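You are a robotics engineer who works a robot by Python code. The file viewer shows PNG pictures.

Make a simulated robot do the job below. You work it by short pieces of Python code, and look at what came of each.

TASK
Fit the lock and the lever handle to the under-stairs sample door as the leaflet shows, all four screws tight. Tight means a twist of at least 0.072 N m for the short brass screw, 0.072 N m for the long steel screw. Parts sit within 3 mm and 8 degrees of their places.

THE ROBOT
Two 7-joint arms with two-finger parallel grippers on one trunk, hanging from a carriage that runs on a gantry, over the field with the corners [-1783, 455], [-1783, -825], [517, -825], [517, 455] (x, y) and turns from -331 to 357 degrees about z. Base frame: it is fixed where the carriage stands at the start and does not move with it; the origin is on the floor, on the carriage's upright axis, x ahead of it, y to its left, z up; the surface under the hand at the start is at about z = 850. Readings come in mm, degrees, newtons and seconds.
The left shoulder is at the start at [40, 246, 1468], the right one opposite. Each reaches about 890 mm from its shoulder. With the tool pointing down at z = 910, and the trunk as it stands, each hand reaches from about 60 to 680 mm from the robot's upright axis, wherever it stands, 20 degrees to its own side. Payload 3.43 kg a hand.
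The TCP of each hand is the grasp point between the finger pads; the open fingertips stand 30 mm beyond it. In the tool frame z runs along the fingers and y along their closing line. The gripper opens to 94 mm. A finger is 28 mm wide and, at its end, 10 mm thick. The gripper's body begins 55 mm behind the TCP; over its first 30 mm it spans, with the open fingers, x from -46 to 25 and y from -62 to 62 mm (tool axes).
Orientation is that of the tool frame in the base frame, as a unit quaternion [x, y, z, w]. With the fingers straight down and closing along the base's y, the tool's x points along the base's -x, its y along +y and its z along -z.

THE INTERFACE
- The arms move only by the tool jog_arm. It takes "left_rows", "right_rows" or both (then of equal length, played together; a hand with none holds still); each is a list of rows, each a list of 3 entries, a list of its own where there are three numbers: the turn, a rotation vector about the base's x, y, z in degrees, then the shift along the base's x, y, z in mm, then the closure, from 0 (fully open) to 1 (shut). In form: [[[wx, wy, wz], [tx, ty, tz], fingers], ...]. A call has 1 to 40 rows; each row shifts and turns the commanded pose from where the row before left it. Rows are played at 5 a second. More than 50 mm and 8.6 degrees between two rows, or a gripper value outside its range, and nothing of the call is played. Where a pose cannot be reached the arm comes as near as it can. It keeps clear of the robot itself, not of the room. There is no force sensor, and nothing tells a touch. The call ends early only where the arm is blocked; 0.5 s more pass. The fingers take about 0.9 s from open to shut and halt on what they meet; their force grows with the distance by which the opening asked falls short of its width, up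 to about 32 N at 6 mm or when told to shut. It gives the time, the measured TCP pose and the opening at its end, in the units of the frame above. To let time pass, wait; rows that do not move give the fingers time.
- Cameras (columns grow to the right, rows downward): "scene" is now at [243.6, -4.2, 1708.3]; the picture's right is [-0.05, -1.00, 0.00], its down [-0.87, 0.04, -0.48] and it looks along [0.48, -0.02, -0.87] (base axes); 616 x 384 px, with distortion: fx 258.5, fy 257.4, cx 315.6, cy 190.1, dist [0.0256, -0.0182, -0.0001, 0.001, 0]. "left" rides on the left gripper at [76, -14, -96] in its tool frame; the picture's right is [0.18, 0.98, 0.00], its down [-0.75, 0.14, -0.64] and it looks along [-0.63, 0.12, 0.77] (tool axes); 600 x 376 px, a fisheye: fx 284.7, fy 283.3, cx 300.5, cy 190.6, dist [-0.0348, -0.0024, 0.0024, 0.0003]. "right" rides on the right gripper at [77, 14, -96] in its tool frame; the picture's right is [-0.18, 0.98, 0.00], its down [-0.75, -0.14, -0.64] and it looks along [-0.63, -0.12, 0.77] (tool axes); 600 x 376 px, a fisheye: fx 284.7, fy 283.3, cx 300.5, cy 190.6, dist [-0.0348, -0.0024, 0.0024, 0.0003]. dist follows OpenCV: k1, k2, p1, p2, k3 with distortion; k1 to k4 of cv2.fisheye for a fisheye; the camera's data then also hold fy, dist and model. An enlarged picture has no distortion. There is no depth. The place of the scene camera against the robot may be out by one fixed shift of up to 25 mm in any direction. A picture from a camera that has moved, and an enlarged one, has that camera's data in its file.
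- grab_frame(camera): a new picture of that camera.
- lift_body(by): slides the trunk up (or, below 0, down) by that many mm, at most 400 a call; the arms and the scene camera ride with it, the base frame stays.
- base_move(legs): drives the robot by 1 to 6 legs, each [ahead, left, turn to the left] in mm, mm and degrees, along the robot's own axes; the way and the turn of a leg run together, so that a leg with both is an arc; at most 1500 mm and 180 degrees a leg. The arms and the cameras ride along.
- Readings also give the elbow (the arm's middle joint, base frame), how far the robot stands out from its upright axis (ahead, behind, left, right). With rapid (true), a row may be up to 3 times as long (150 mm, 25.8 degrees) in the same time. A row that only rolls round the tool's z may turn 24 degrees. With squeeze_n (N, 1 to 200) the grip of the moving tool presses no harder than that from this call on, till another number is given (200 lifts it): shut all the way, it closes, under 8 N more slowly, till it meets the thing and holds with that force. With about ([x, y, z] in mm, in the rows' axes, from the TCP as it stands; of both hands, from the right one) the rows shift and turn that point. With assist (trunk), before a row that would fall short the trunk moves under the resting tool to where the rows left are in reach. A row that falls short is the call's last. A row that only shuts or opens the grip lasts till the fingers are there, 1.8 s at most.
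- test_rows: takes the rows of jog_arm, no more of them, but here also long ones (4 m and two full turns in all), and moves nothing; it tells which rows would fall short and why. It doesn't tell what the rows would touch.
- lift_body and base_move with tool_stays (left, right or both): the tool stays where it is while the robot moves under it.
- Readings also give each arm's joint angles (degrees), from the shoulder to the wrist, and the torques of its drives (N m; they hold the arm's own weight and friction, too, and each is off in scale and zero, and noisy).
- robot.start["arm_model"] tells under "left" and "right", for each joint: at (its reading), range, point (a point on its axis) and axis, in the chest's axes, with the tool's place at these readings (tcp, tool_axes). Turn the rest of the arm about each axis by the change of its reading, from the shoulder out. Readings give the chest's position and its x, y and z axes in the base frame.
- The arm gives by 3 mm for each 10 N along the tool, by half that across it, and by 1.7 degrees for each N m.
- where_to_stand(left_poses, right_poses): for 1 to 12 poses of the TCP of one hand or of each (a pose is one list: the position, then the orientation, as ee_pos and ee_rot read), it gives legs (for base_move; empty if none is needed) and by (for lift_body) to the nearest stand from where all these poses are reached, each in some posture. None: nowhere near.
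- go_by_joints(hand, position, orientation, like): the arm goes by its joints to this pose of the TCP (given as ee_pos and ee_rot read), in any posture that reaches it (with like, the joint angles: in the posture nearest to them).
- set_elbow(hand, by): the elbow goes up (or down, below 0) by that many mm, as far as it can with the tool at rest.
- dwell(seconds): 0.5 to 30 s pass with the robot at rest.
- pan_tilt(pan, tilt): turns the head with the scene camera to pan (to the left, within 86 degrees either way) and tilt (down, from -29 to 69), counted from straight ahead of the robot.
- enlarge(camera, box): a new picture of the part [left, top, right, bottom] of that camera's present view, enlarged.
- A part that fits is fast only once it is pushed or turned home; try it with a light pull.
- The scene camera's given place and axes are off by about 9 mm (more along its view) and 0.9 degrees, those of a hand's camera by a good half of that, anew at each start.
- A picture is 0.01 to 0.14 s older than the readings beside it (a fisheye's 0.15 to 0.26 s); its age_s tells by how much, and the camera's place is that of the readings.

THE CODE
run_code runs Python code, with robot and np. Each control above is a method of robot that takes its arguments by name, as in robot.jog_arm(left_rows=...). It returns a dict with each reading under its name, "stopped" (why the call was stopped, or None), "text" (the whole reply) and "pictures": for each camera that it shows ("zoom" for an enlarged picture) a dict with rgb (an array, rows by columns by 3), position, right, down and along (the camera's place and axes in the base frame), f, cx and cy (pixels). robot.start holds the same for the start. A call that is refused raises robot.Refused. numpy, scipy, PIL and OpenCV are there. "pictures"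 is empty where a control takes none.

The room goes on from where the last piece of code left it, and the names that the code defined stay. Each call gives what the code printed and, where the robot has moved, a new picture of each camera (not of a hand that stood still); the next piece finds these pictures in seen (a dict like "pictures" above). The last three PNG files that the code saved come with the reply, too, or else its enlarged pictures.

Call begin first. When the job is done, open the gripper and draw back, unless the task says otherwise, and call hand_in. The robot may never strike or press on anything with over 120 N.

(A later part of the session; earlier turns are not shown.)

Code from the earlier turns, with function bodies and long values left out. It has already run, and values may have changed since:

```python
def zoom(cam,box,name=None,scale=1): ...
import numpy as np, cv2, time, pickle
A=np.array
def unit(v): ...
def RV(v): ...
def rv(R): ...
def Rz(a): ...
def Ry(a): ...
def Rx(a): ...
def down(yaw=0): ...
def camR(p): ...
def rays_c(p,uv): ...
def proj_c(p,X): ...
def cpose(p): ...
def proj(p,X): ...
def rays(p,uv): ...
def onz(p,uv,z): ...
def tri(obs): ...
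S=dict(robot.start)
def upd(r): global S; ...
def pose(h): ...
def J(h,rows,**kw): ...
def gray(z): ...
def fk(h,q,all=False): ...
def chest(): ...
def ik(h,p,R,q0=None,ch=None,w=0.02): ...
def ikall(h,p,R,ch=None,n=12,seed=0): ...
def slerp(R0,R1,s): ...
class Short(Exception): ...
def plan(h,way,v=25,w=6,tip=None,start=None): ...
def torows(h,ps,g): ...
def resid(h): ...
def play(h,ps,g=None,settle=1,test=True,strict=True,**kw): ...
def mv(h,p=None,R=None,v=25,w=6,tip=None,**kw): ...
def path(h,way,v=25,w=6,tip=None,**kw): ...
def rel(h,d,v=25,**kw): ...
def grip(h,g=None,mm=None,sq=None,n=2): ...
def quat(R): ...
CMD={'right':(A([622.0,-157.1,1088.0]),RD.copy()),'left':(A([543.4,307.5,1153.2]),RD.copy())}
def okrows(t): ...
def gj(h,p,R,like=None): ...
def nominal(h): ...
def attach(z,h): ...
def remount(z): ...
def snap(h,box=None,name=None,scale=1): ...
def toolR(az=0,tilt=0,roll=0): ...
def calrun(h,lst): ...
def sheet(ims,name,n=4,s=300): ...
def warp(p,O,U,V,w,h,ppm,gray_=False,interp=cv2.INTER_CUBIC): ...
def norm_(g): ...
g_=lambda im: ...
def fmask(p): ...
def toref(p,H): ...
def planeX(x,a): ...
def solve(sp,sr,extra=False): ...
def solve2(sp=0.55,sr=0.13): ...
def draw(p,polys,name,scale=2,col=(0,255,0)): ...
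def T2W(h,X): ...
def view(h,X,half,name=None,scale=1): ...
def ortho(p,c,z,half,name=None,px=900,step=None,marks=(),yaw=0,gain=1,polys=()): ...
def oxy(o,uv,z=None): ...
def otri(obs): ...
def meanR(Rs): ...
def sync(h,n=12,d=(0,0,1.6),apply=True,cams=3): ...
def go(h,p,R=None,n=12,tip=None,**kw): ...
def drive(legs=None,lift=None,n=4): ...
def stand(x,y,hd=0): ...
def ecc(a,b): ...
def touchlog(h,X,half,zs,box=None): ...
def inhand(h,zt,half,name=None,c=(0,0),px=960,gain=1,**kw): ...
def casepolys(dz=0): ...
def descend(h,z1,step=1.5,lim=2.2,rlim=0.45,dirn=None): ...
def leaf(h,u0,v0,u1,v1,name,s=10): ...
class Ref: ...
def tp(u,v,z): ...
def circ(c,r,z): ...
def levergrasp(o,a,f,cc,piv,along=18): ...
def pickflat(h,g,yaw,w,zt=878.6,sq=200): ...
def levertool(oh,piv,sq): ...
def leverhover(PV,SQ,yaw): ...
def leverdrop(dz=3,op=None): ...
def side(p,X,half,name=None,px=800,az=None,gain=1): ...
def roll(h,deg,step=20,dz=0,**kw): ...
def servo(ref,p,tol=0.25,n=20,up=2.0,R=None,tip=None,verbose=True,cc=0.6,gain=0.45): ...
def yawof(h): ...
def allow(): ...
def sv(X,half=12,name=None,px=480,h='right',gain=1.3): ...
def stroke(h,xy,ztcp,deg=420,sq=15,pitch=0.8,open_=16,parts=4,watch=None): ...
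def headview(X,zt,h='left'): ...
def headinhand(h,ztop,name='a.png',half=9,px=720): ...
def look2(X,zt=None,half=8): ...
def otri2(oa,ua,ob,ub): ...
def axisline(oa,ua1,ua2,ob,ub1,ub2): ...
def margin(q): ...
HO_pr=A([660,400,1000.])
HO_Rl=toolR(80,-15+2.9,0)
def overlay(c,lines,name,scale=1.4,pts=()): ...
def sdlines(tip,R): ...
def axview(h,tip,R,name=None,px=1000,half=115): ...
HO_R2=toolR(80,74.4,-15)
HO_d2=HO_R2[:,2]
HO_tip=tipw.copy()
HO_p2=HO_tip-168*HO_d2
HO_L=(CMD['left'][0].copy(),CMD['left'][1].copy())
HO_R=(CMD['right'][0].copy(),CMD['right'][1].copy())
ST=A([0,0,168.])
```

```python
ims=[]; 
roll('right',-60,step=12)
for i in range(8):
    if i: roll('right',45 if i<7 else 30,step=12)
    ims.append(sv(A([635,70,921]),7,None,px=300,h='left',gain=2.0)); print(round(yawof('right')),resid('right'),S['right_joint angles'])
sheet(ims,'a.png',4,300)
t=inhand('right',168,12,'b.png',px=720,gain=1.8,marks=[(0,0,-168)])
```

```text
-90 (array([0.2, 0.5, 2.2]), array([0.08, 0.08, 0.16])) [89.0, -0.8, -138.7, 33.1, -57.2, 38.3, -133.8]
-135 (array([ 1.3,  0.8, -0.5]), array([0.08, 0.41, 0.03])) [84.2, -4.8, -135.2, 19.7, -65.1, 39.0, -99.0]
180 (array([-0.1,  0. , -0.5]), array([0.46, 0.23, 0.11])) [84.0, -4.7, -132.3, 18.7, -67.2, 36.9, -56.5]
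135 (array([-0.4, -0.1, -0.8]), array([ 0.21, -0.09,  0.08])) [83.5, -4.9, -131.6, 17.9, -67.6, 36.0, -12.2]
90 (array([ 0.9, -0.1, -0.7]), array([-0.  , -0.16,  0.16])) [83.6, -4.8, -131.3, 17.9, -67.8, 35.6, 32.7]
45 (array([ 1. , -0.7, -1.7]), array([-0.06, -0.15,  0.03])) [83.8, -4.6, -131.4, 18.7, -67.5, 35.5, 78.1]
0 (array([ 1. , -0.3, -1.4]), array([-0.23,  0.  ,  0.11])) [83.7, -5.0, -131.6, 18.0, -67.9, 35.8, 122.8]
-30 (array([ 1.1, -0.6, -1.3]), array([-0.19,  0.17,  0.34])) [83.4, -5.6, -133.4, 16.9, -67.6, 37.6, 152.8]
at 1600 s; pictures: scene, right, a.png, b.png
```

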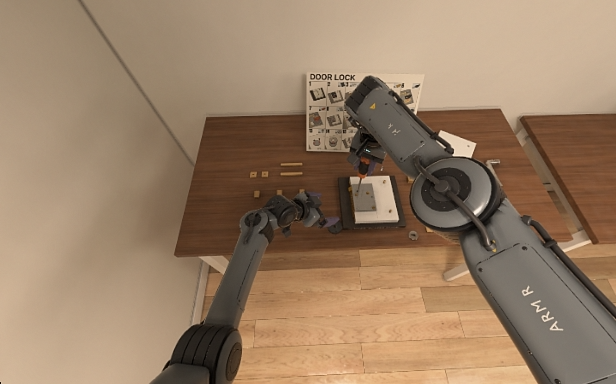

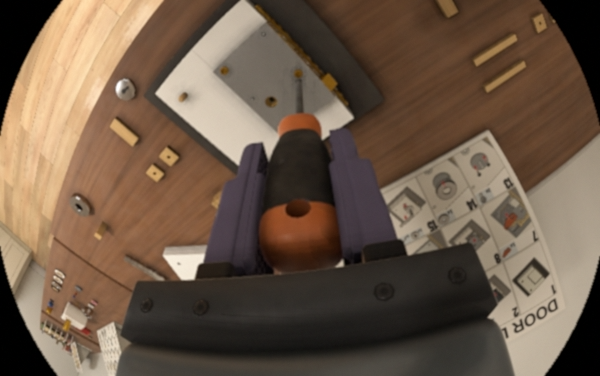

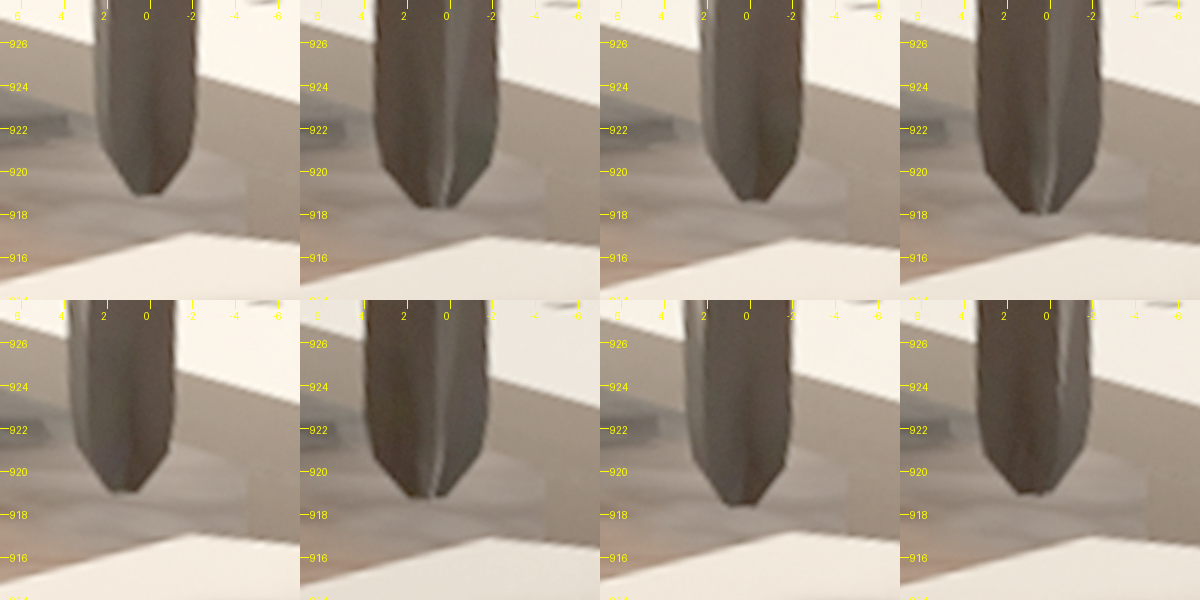

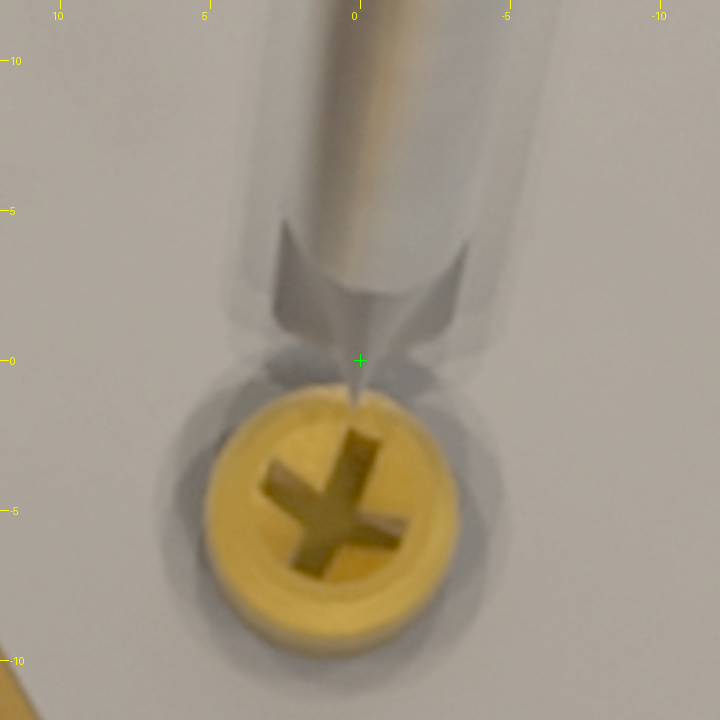

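```python
ST=tp(0.7,-0.2,168.8); print(ST)
rel('right',[0,0,8],v=4)
roll('right',-249,step=15); print(yawof('right'))
r=upd(robot.base_move(legs=[[35,0,0]],tool_stays='both')); print(r['stopped'],r['robot x, y, heading'],S['right_joint angles'],S['left_joint angles'])
for h in CMD: CMD[h]=pose(h); sync(h,6)
print(go('right',[635,70,909],down(-141),tip=ST,v=4))
def sdlook(X,name='a.png',half=8):
    a=sv(A([X[0],X[1],X[2]+1]),half,None,px=560,h='left',gain=1.7)
    zt=CMD['right'][0][2]-X[2]
    b=inhand('right',zt,half,None,px=560,gain=1.6,marks=[(0.7,-0.2,-zt)],polys=[circ((0.7,-0.2),4.5,-zt-1)])
    if name: sheet([a,b],name,2,560)
    return a,b
XA_=A([635,70,904.2]); sdlook(XA_); print(S['right_joint angles'],allow())
```

```text
[ -0.7  -0.2 168.8]
-141.00000000000014
None [4.7, 235.7, 0.4] [95.0, 8.4, -131.0, 54.0, -58.5, 26.8, -77.5] [16.9, -9.9, -5.3, 63.6, -40.2, -44.6, -16.5]
(array([0.24, 0.74, 0.52]), array([-0.05,  0.15,  0.12]))
[91.8, 8.7, -127.7, 51.7, -59.9, 23.3, -79.9] [' [280.0, -100.0]']
at 1623 s; pictures: scene, right, a.png
```

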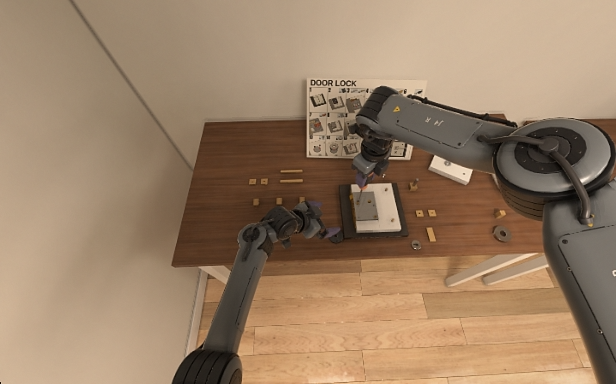

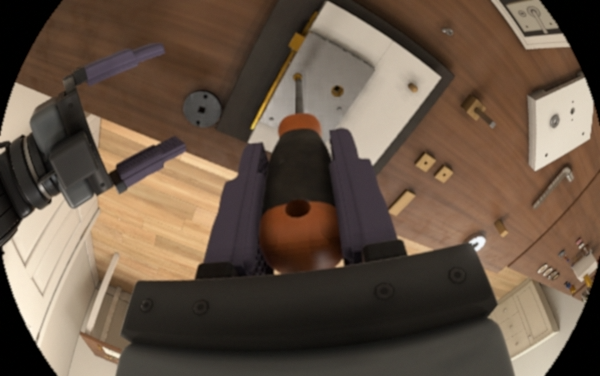

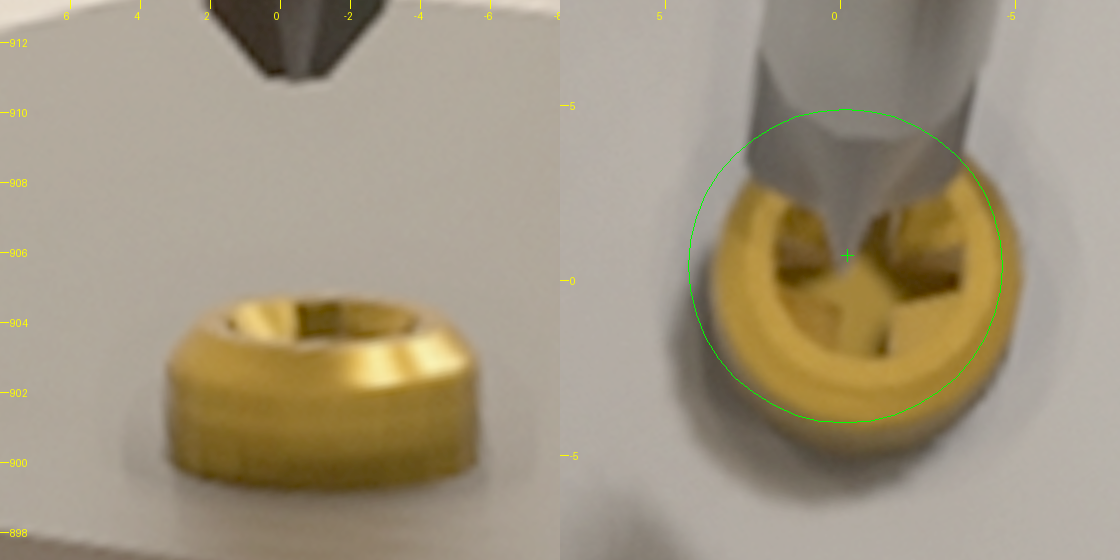

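```python
ims=[]
mv('right',[634.2,70.1,903],tip=ST,v=2,test=False); ims+=sdlook(XA_,None); print(resid('right'))
mv('right',[634.2,70.1,900.5],tip=ST,v=1,test=False); ims+=sdlook(XA_,None); print(resid('right'))
sheet(ims,'a.png',2,480)
```

```text
(array([-0.47,  0.91,  0.8 ]), array([-0.03, -0.25,  0.01]))
(array([-0.07,  0.51, -0.2 ]), array([ 0.04, -0.11,  0.15]))
at 1625 s; pictures: scene, right, a.png
```

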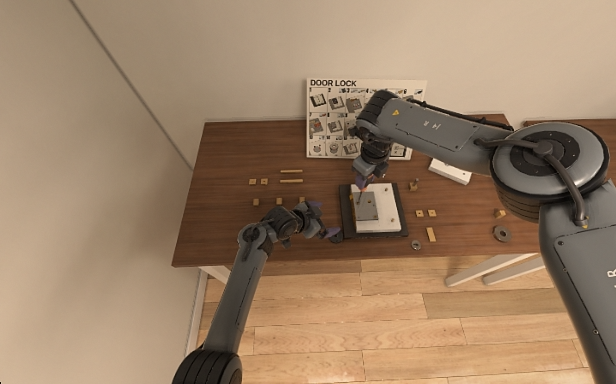

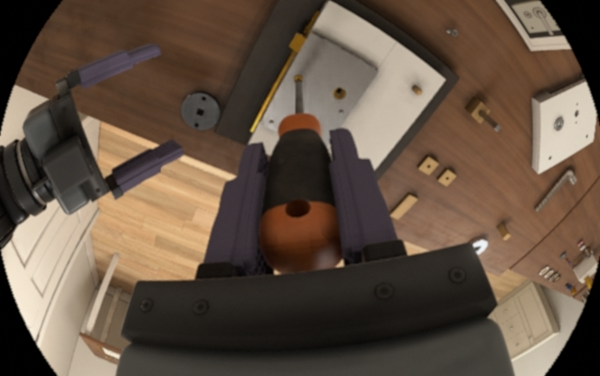

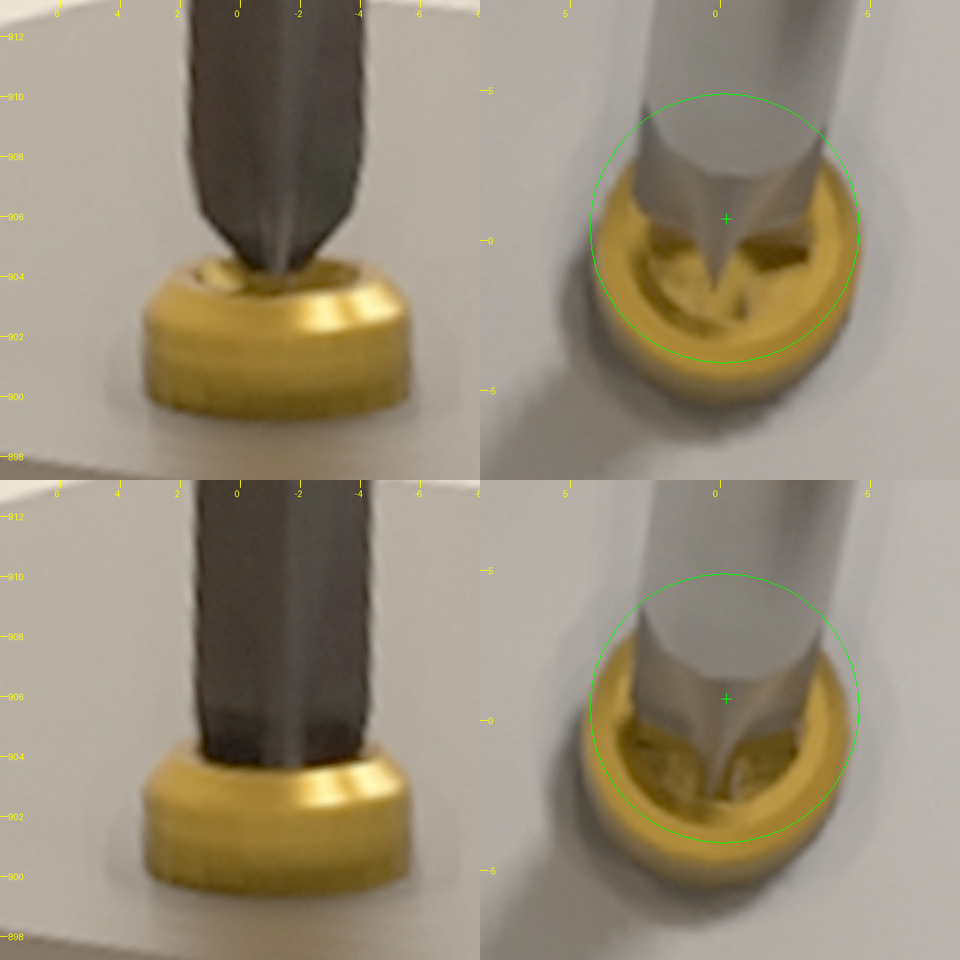

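```python
mv('right',[634.2,70.1,897.8],tip=ST,v=1,test=False); print(resid('right'))
ims=list(sdlook(XA_,None)); tq=[]
def sdturn(deg,step=2,dz=0):
    out=[]
    for i in range(int(round(abs(deg)/step))):
        p,R=CMD['right']; X=p+R@ST; R2=R@Rz(np.sign(deg)*step); 
        play('right',[(X+A([0,0,dz])-R2@ST,R2)],settle=1,test=False,strict=False); out.append(S['right_joint torques'][6])
    return A(out)
tq=sdturn(30); print(tq,resid('right'),S['right_opening'])
ims+=sdlook(XA_,None); sheet(ims,'a.png',2,480)
```

```text
(array([0.33, 0.71, 2.5 ]), array([ 0.  , -0.  ,  0.15]))
[0.09 0.1  0.12 0.15 0.18 0.17 0.13 0.2  0.14 0.12 0.19 0.18 0.18 0.16 0.21] (array([ 1.98, -0.21,  2.3 ]), array([0.11, 0.12, 0.18])) 31.9
at 1634 s; pictures: scene, right, a.png
```

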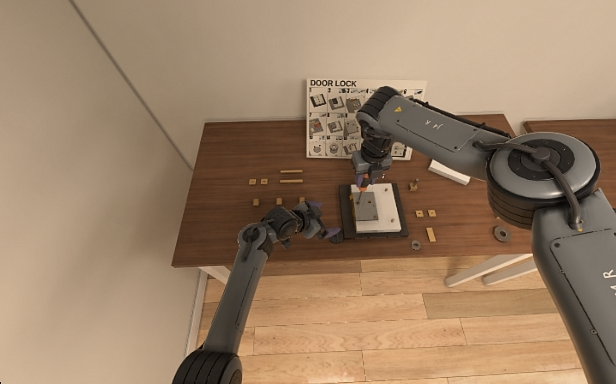

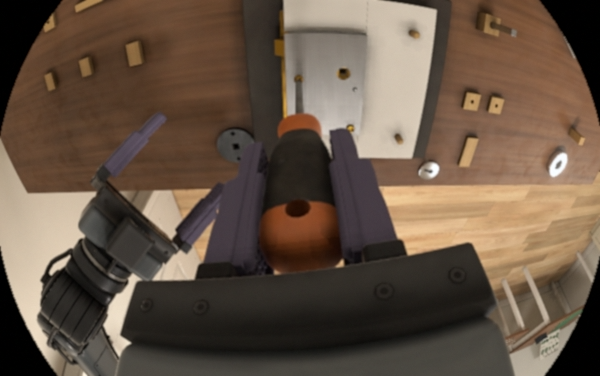

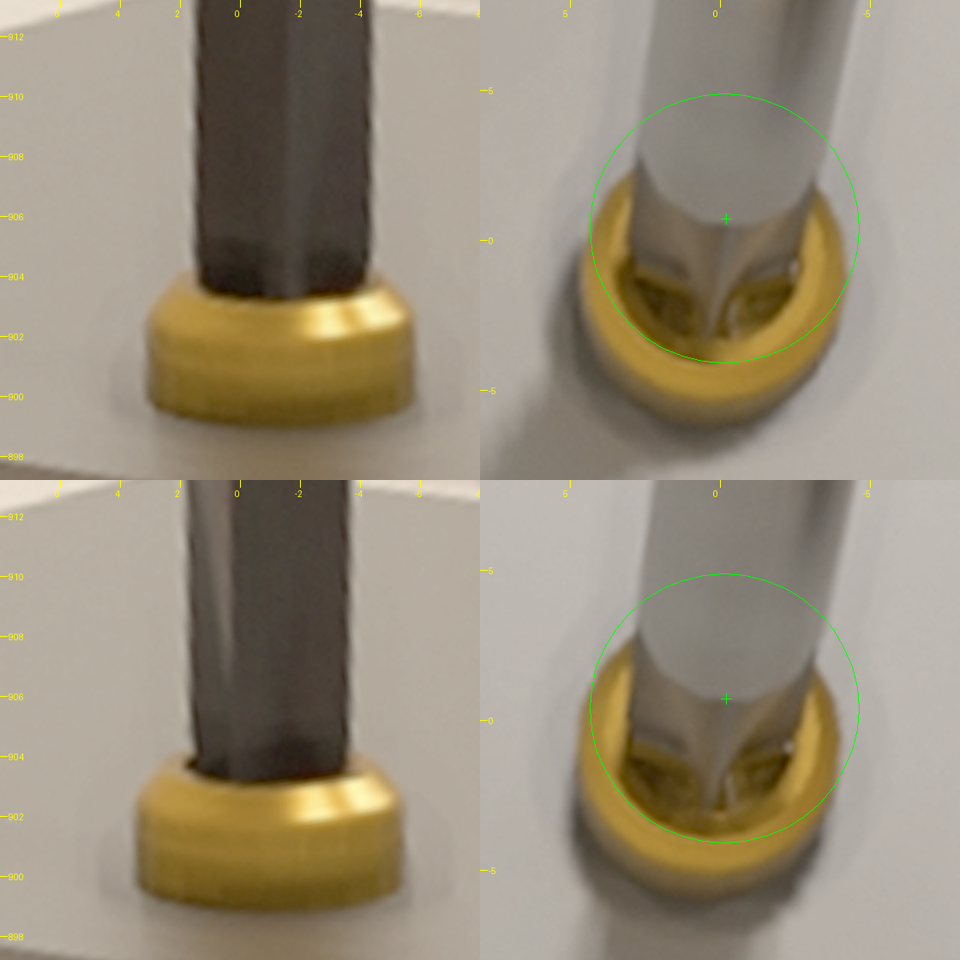

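```python
sdturn(-2)
rel('right',[0,0,12],v=2,test=False)
roll('right',-34,step=10); sdturn(6); fr=sdturn(30); print(fr,fr.mean(),fr.std(),yawof('right'))
sdlook(XA_);
```

```text
[0.08 0.05 0.07 0.07 0.07 0.07 0.1  0.09 0.05 0.07 0.06 0.07 0.05 0.08 0.07] 0.07000000000000002 0.013662601021279464 -171.00000000000003
at 1648 s; pictures: scene, right, a.png
```

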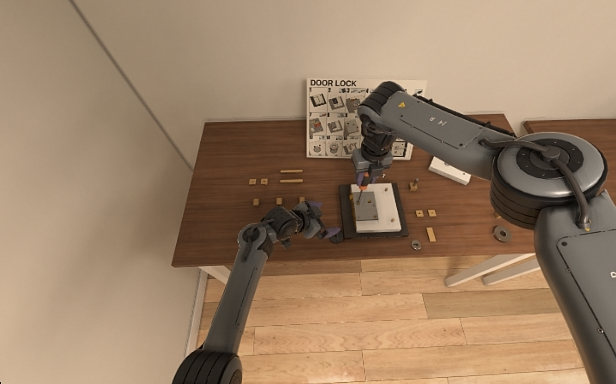

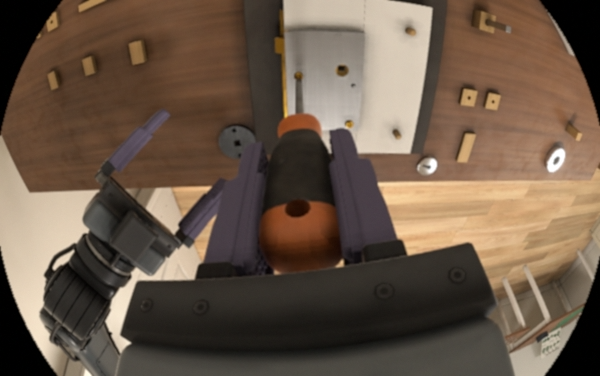

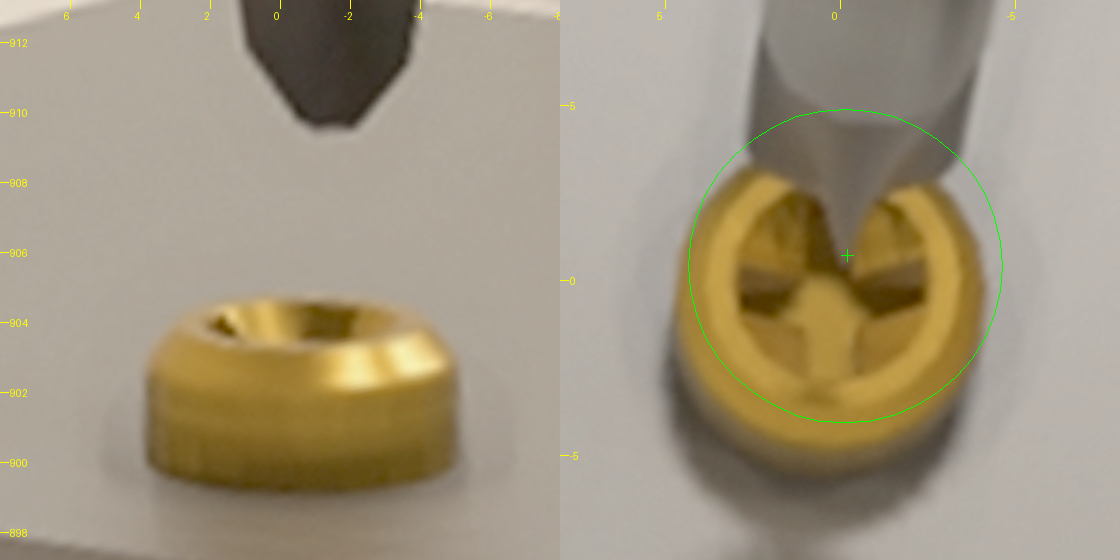

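```python
X=T2W('right',ST)[0]; print(X)
mv('right',[634.8,70.1,903],tip=ST,v=2,test=False); ims=list(sdlook(XA_,None))
mv('right',[634.8,70.1,900.5],tip=ST,v=1,test=False); mv('right',[634.8,70.1,897.8],tip=ST,v=1,test=False); print(resid('right'))
tq=sdturn(22); print(tq-0.07,resid('right'))
ims+=sdlook(XA_,None); sheet(ims,'a.png',2,480)
```

```text
[634.29  69.68 909.8 ]
(array([0.48, 1.39, 2.6 ]), array([-0.  ,  0.  , -0.05]))
[0.08 0.1  0.07 0.   0.07 0.01 0.16 0.12 0.17 0.16 0.17] (array([1.06, 1.65, 2.1 ]), array([-0.1 ,  0.13,  0.14]))
at 1657 s; pictures: scene, right, a.png
```

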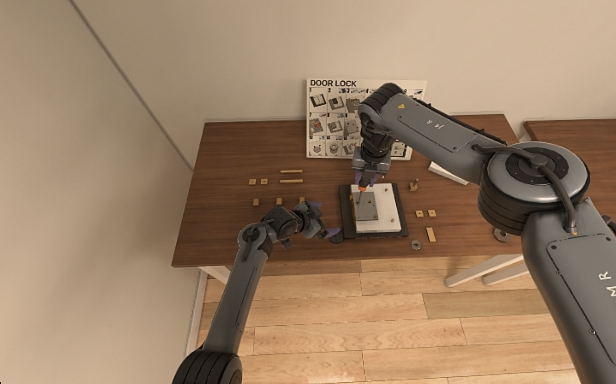

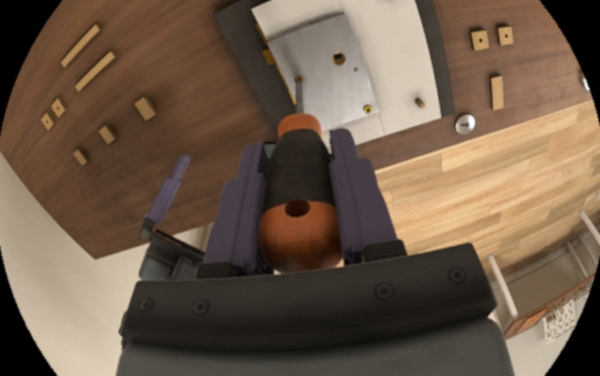

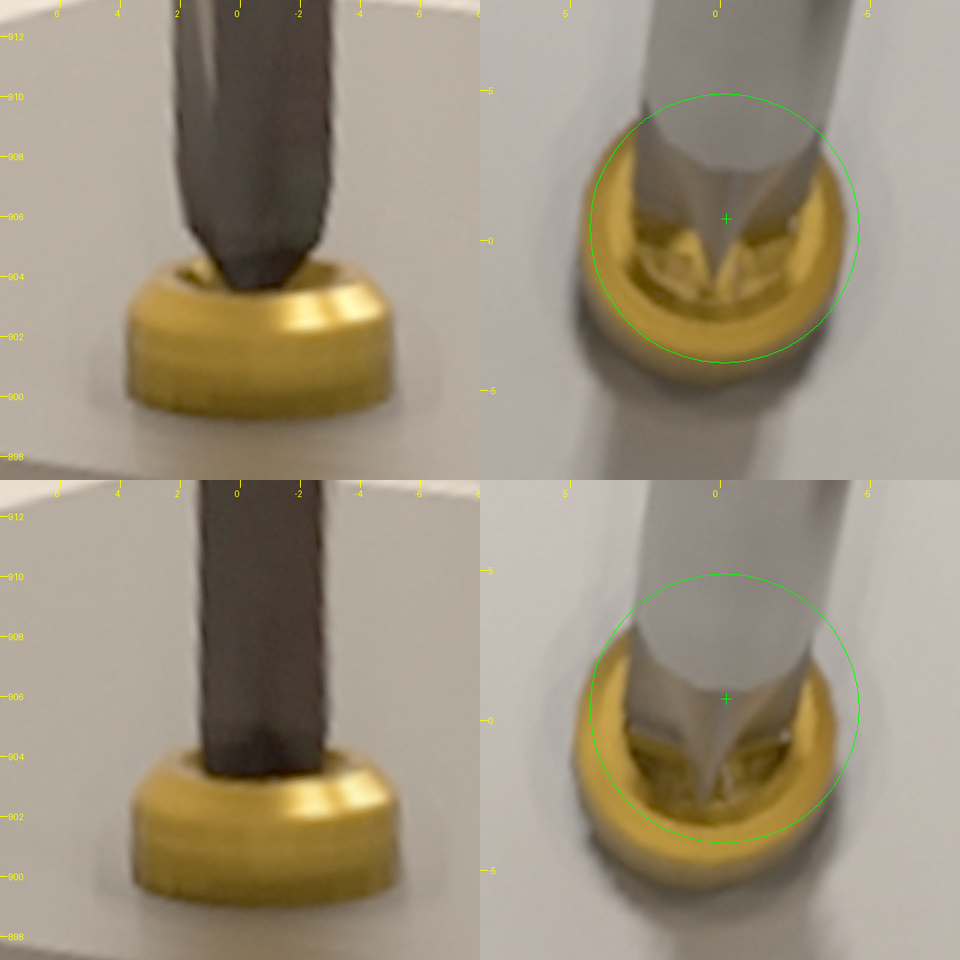

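```python
sdturn(-2)
rel('right',[0,0,8],v=2,test=False); rel('right',[0,0,12],v=5,test=False)
mv('left',[515,150,948],v=10)
print(go('right',[581.5,18,912],down(180),tip=ST,v=8),S['right_joint angles'],allow())
XB_=A([581.5,18,904.2]); sdlook(XB_,half=10);
```

```text
(array([-0.05,  1.16, -0.48]), array([-0.25, -0.08, -0.39])) [88.8, 26.9, -111.5, 71.1, -68.5, 6.1, -44.3] [' [220.0, -140.0]']
at 1672 s; pictures: scene, right, left, a.png
```

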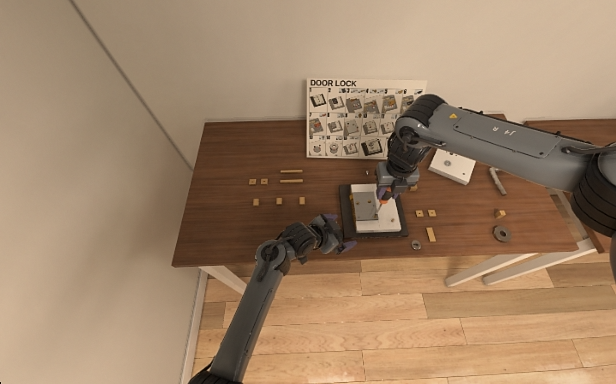

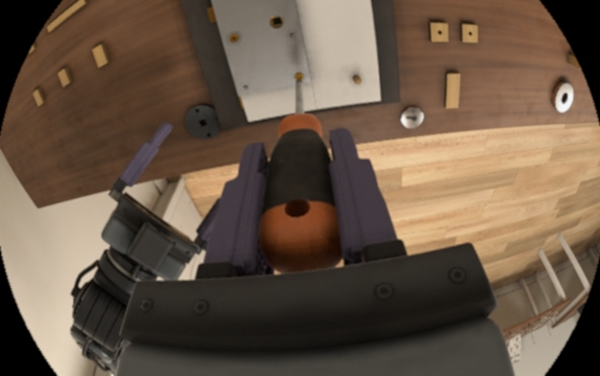

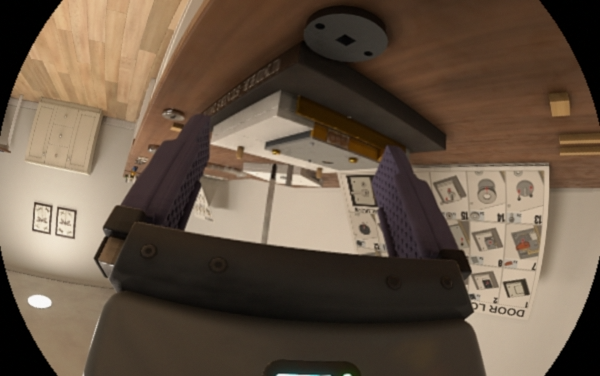

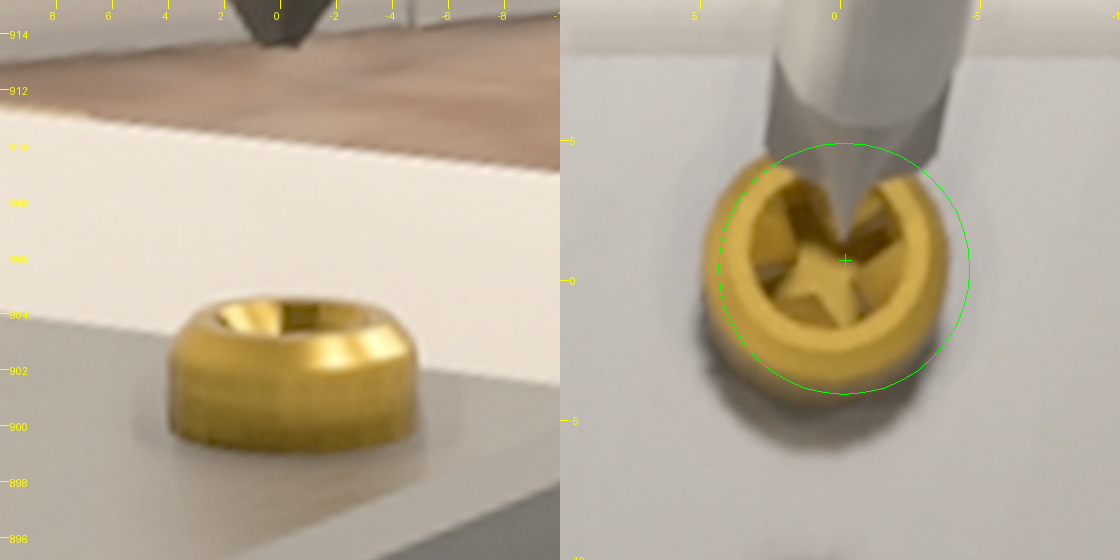

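```python
mv('right',[580.9,17.4,909],down(-155),tip=ST,v=3,w=6,test=False)
mv('right',[580.9,17.4,904],tip=ST,v=2,test=False); ims=list(sdlook(XB_,None)); print(resid('right'))
mv('right',[580.9,17.4,900.5],tip=ST,v=1,test=False); print(resid('right'))
ims+=sdlook(XB_,None); sheet(ims,'a.png',2,480)
```

```text
(array([ 0.58, -0.81, -0.4 ]), array([ 0.25, -0.06,  0.29]))
(array([ 0.28, -0.51,  0.2 ]), array([ 0.36, -0.04,  0.18]))
at 1676 s; pictures: scene, right, a.png
```

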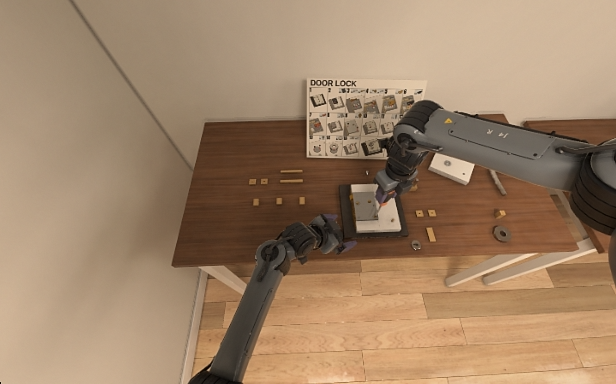

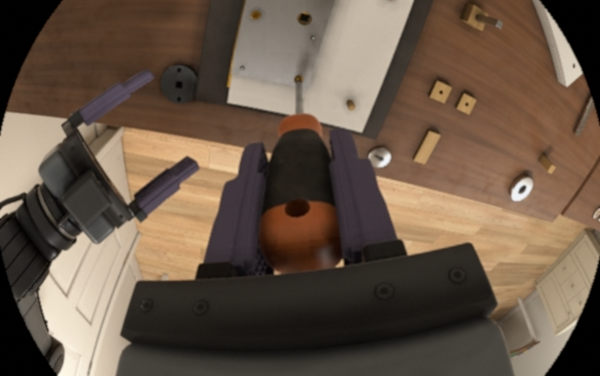

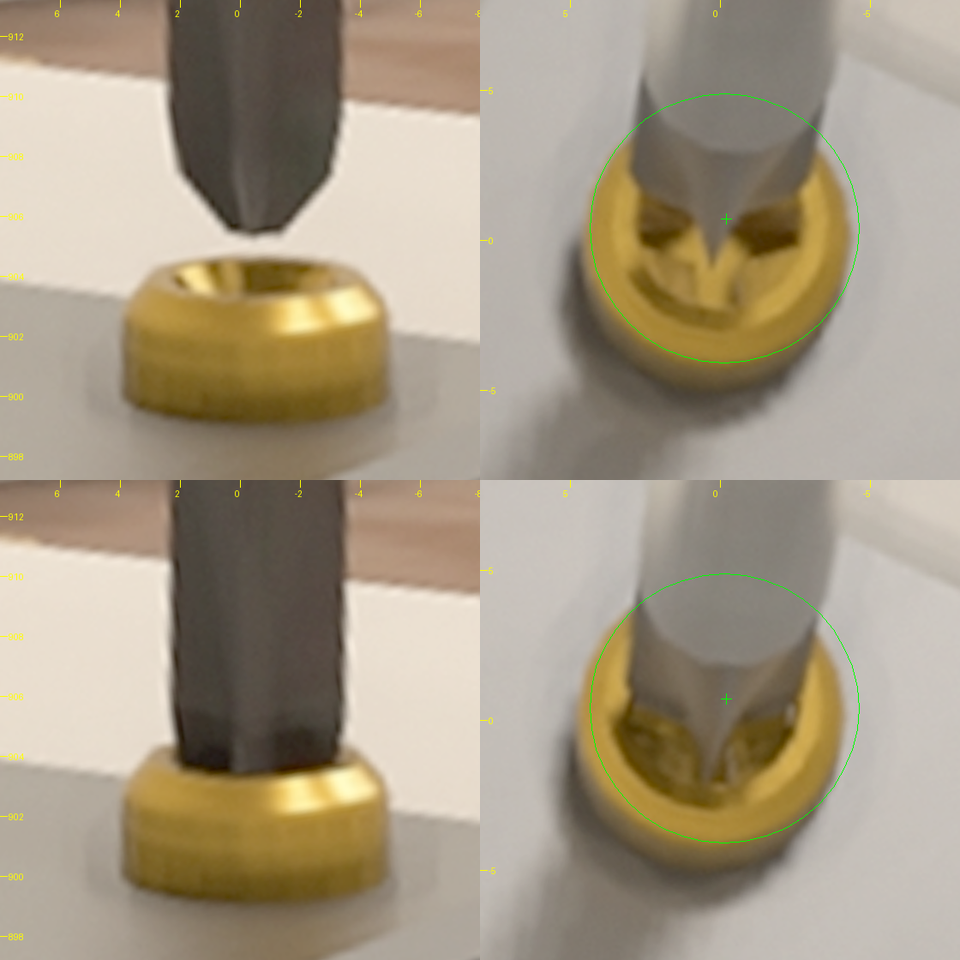

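```python
mv('right',[580.9,17.4,897.8],tip=ST,v=1,test=False); print(resid('right'))
def tighten(target=0.15,maxdeg=60,base=0.07):
    T=[]
    while len(T)*2<maxdeg:
        T+=list(sdturn(2)-base)
        if len(T)>=4 and np.mean(T[-4:])>=target: break
    print(np.round(T,2),'deg',2*len(T),resid('right')); return T
T=tighten(0.15,50)
sdlook(XB_);
```

```text
(array([ 0.78, -0.41,  2.9 ]), array([0.29, 0.3 , 0.18]))
[0.05 0.12 0.1  0.1  0.14 0.11 0.08 0.11 0.11 0.12 0.13 0.11 0.16 0.15 0.11 0.1  0.16 0.15 0.11 0.17 0.13 0.18 0.17] deg 46 (array([ 0.92, -1.16,  2.6 ]), array([0.27, 0.18, 0.96]))
at 1690 s; pictures: scene, right, a.png
```

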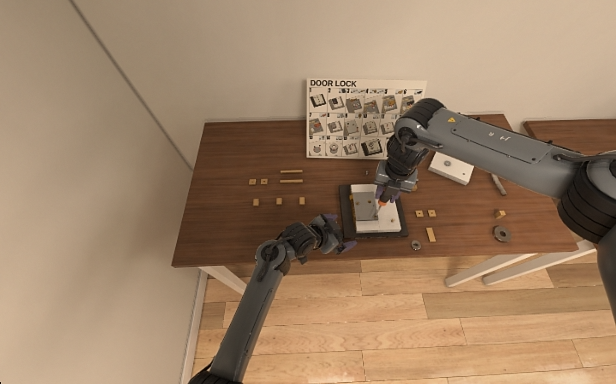

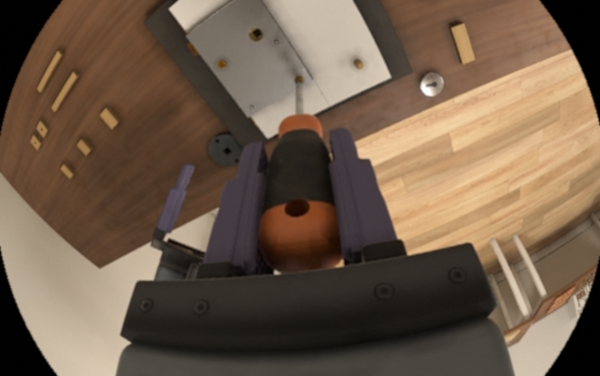

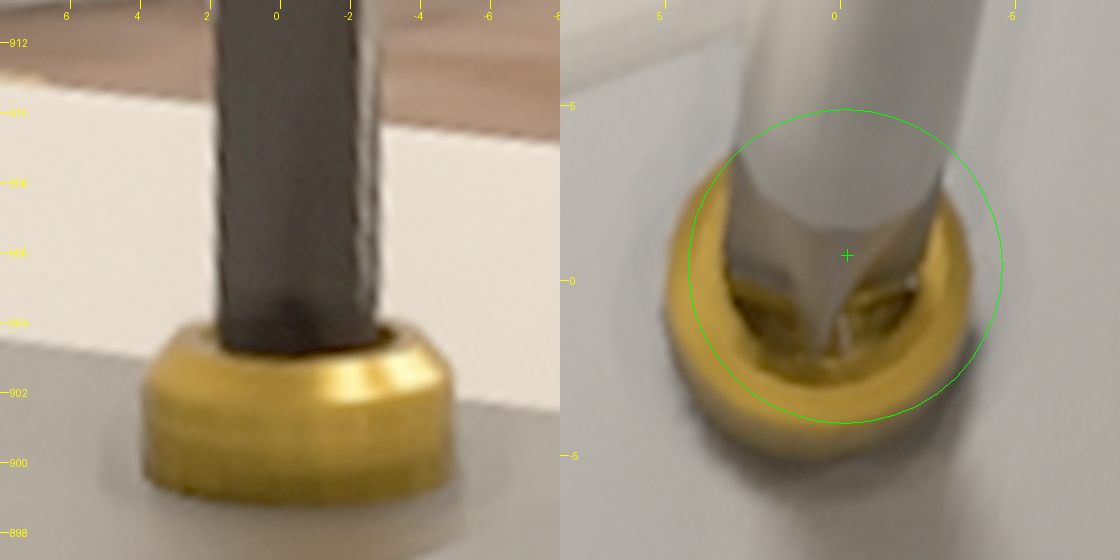

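```python
sdturn(-2)
rel('right',[0,0,8],v=2,test=False); rel('right',[0,0,30],v=8,test=False)
mv('left',[520,300,1000],toolR(-50,45,0),v=20); mv('left',[510,570,1040],toolR(-20,45,0),v=25)
mv('right',[600,60,945],tip=ST,v=10)
roll('right',yawof('right')-0,step=15); print(yawof('right'),S['right_joint angles'])
c=view('right',[628,40,900],75); o=ortho(c,(628,40),900.2,60,'a.png',px=960,gain=1.3)
for tgt,R in [([640,130,945],down(10)),([560,250,950],toolR(50,35,0))]:
    try:
        mv('right',tgt,R,tip=ST,v=12,w=4); print(S['right_joint angles'])
    except Exception as e: print('ERR',e); break
```

```text
-3.1066116366164215e-14 [91.0, 19.8, -109.8, 65.3, -72.9, 8.7, 136.8]
[89.5, 1.7, -114.8, 40.9, -72.9, 18.1, 122.0]
[84.8, 37.3, -114.1, 108.9, -30.3, -21.9, 99.1]
at 1710 s; pictures: scene, right, left, a.png
```

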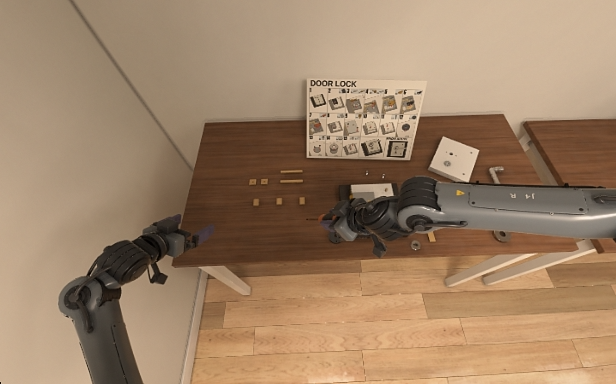

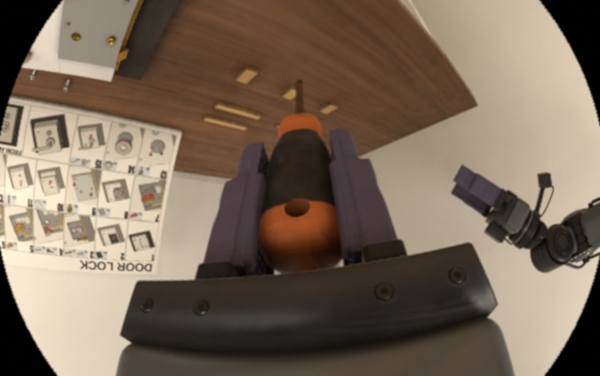

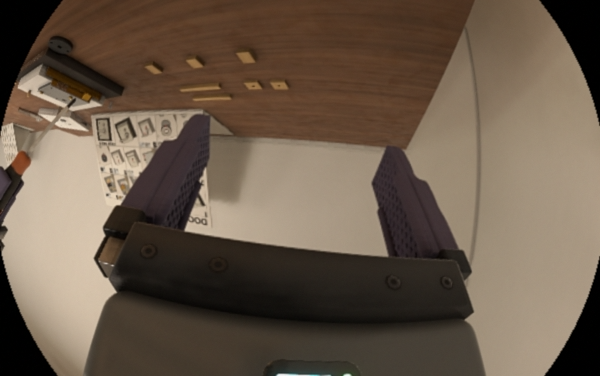

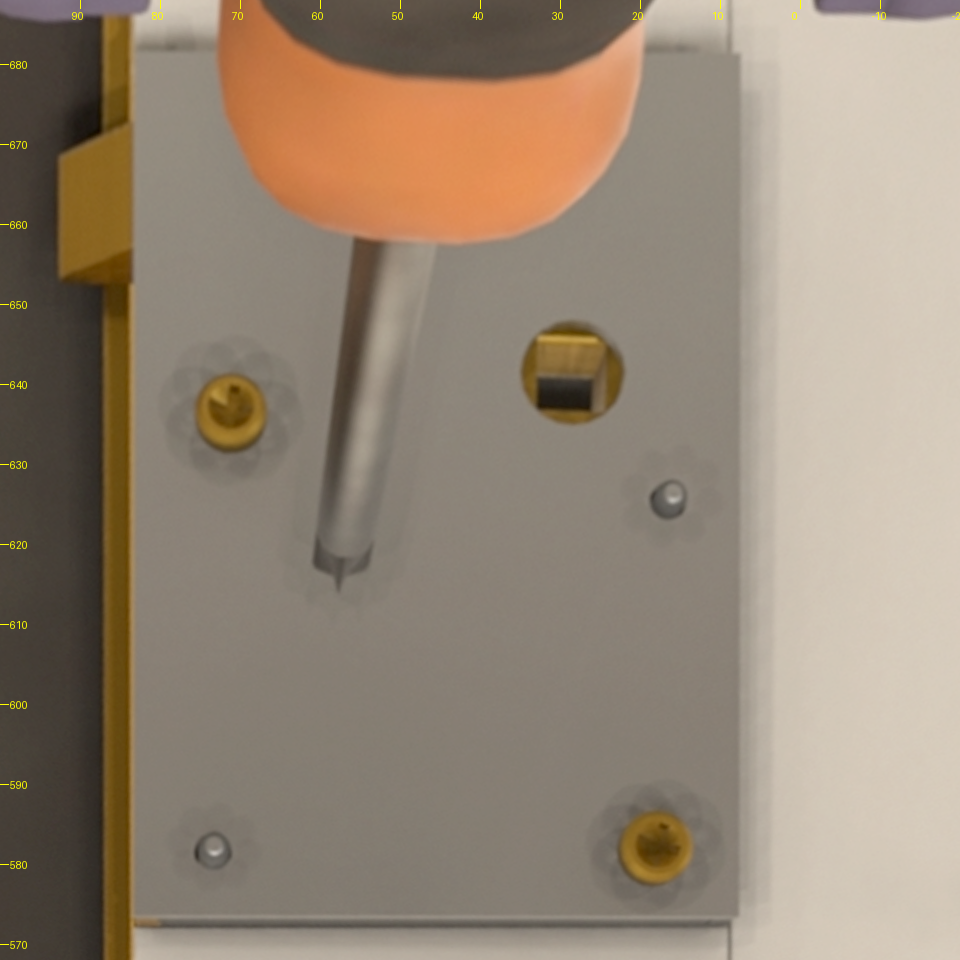

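```python
mv('right',[480,330,1005],HO_R2,v=12,w=4); print(S['right_joint angles'],S['right_elbow'])
mv('left',[490,600,1060],toolR(-20,45,0),v=20)
stand(192,310)
r=upd(robot.set_elbow(hand='right',by=-200)); print(r['stopped'],S['right_joint angles'],S['right_elbow'])
print(go('right',HO_R[0],HO_R[1],v=10))
mv('left',[680,600,1070],toolR(60,0,0),v=20,w=6)
grip('left',mm=48,n=2)
mv('left',HO_L[0]-50*HO_Rl[:,2]+A([0,20,0]),HO_L[1],v=15,w=5)
print(go('left',HO_L[0]-45*HO_Rl[:,2],HO_L[1],v=10),S['left_joint angles'])
cL=view('left',HO_p2+70*HO_d2,100); overlay(cL,sdlines(HO_tip,HO_R2),'a.png');
```

```text
[60.3, 18.7, -119.9, 73.4, 22.6, 17.2, 51.1] [327.4, -95.1, 1287.3]
drive None [187.4, 310.9, 0.1] [190.0, 306.8, 1466.0] []
None [18.4, 5.3, -28.3, 66.5, -54.6, 0.4, -15.4] [362.1, 42.6, 1152.1]
(array([-0.34, -0.56,  0.66]), array([ 0.25,  0.07, -0.07]))
(array([-0.78,  1.49,  0.5 ]), array([ 0.25,  0.18, -0.26])) [11.1, -11.2, 1.0, 98.8, 3.0, -111.4, 78.8]
at 1747 s; pictures: scene, right, left, a.png
```

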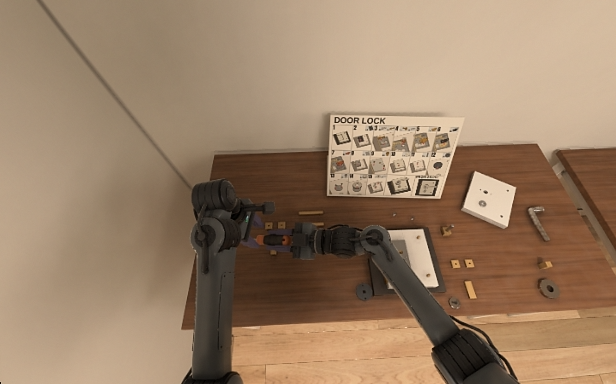

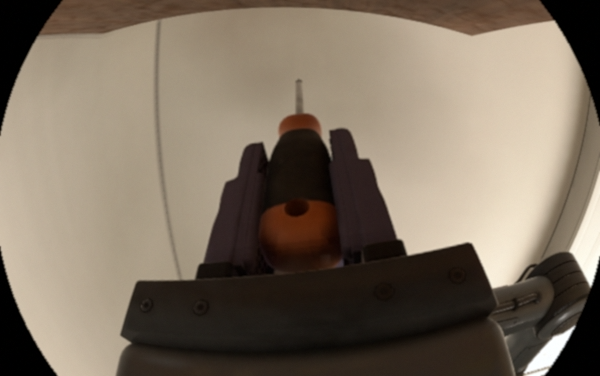

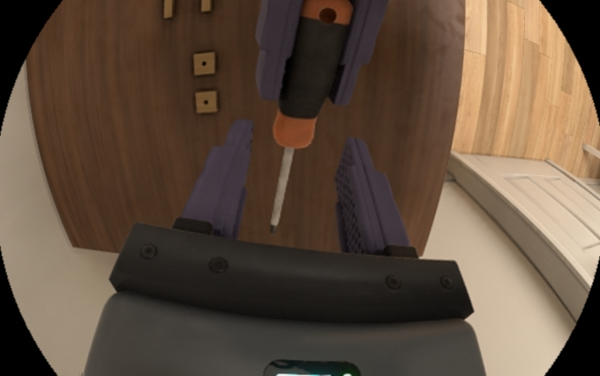

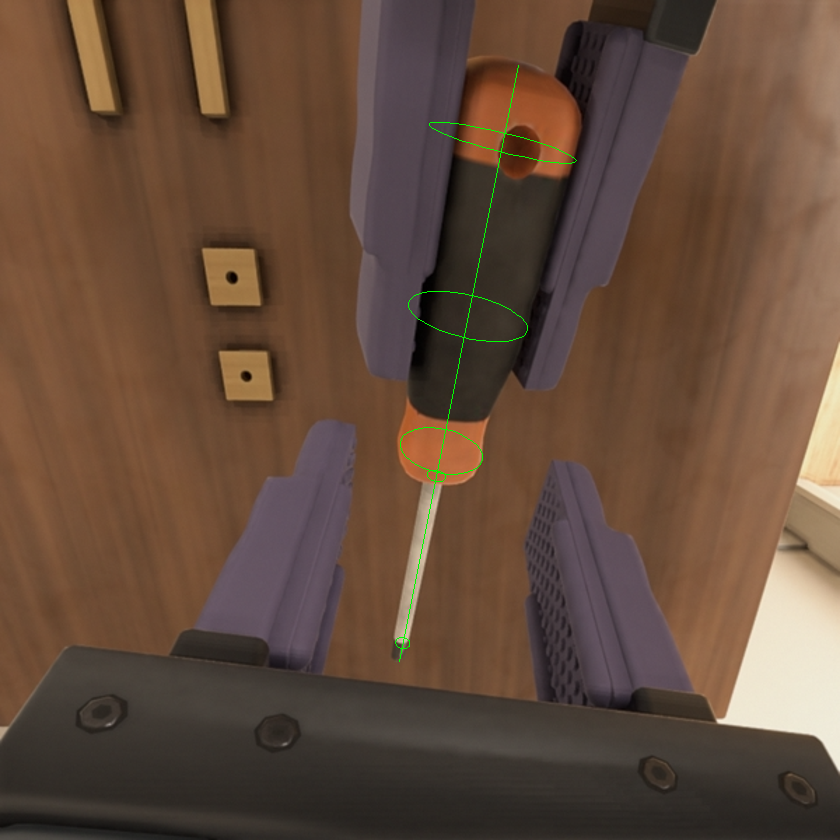

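```python
mv('left',HO_L[0]-6*HO_Rl[:,2],v=8); mv('left',HO_L[0],v=3); print(resid('left'),resid('right'))
print(grip('left',1,sq=10,n=4)); w=grip('left',1,sq=200,n=3); print(w,resid('left'),resid('right'))
assert 24<w<29
grip('right',mm=54,n=3); print(S['left_opening'])
rel('right',-20*HO_d2,v=6); rel('right',-75*HO_d2,v=15)
cL=view('left',HO_pr,70); overlay(cL,sdlines(HO_tip,HO_R2),'a.png');
mv('right',[640,250,1040],toolR(75,45,0),v=20)
```

```text
(array([-0.25,  1.34, -0.37]), array([-0.23, -0.27,  0.32])) (array([-0.08,  0.64, -0.1 ]), array([-0.36,  0.08, -0.12]))
27.2
26.7 (array([-0.95,  1.34, -1.07]), array([-0.39, -0.26,  0.32])) (array([-0.08,  0.54, -0.1 ]), array([-0.3 ,  0.27,  0.04]))
26.6
at 1759 s; pictures: scene, right, left, a.png
```

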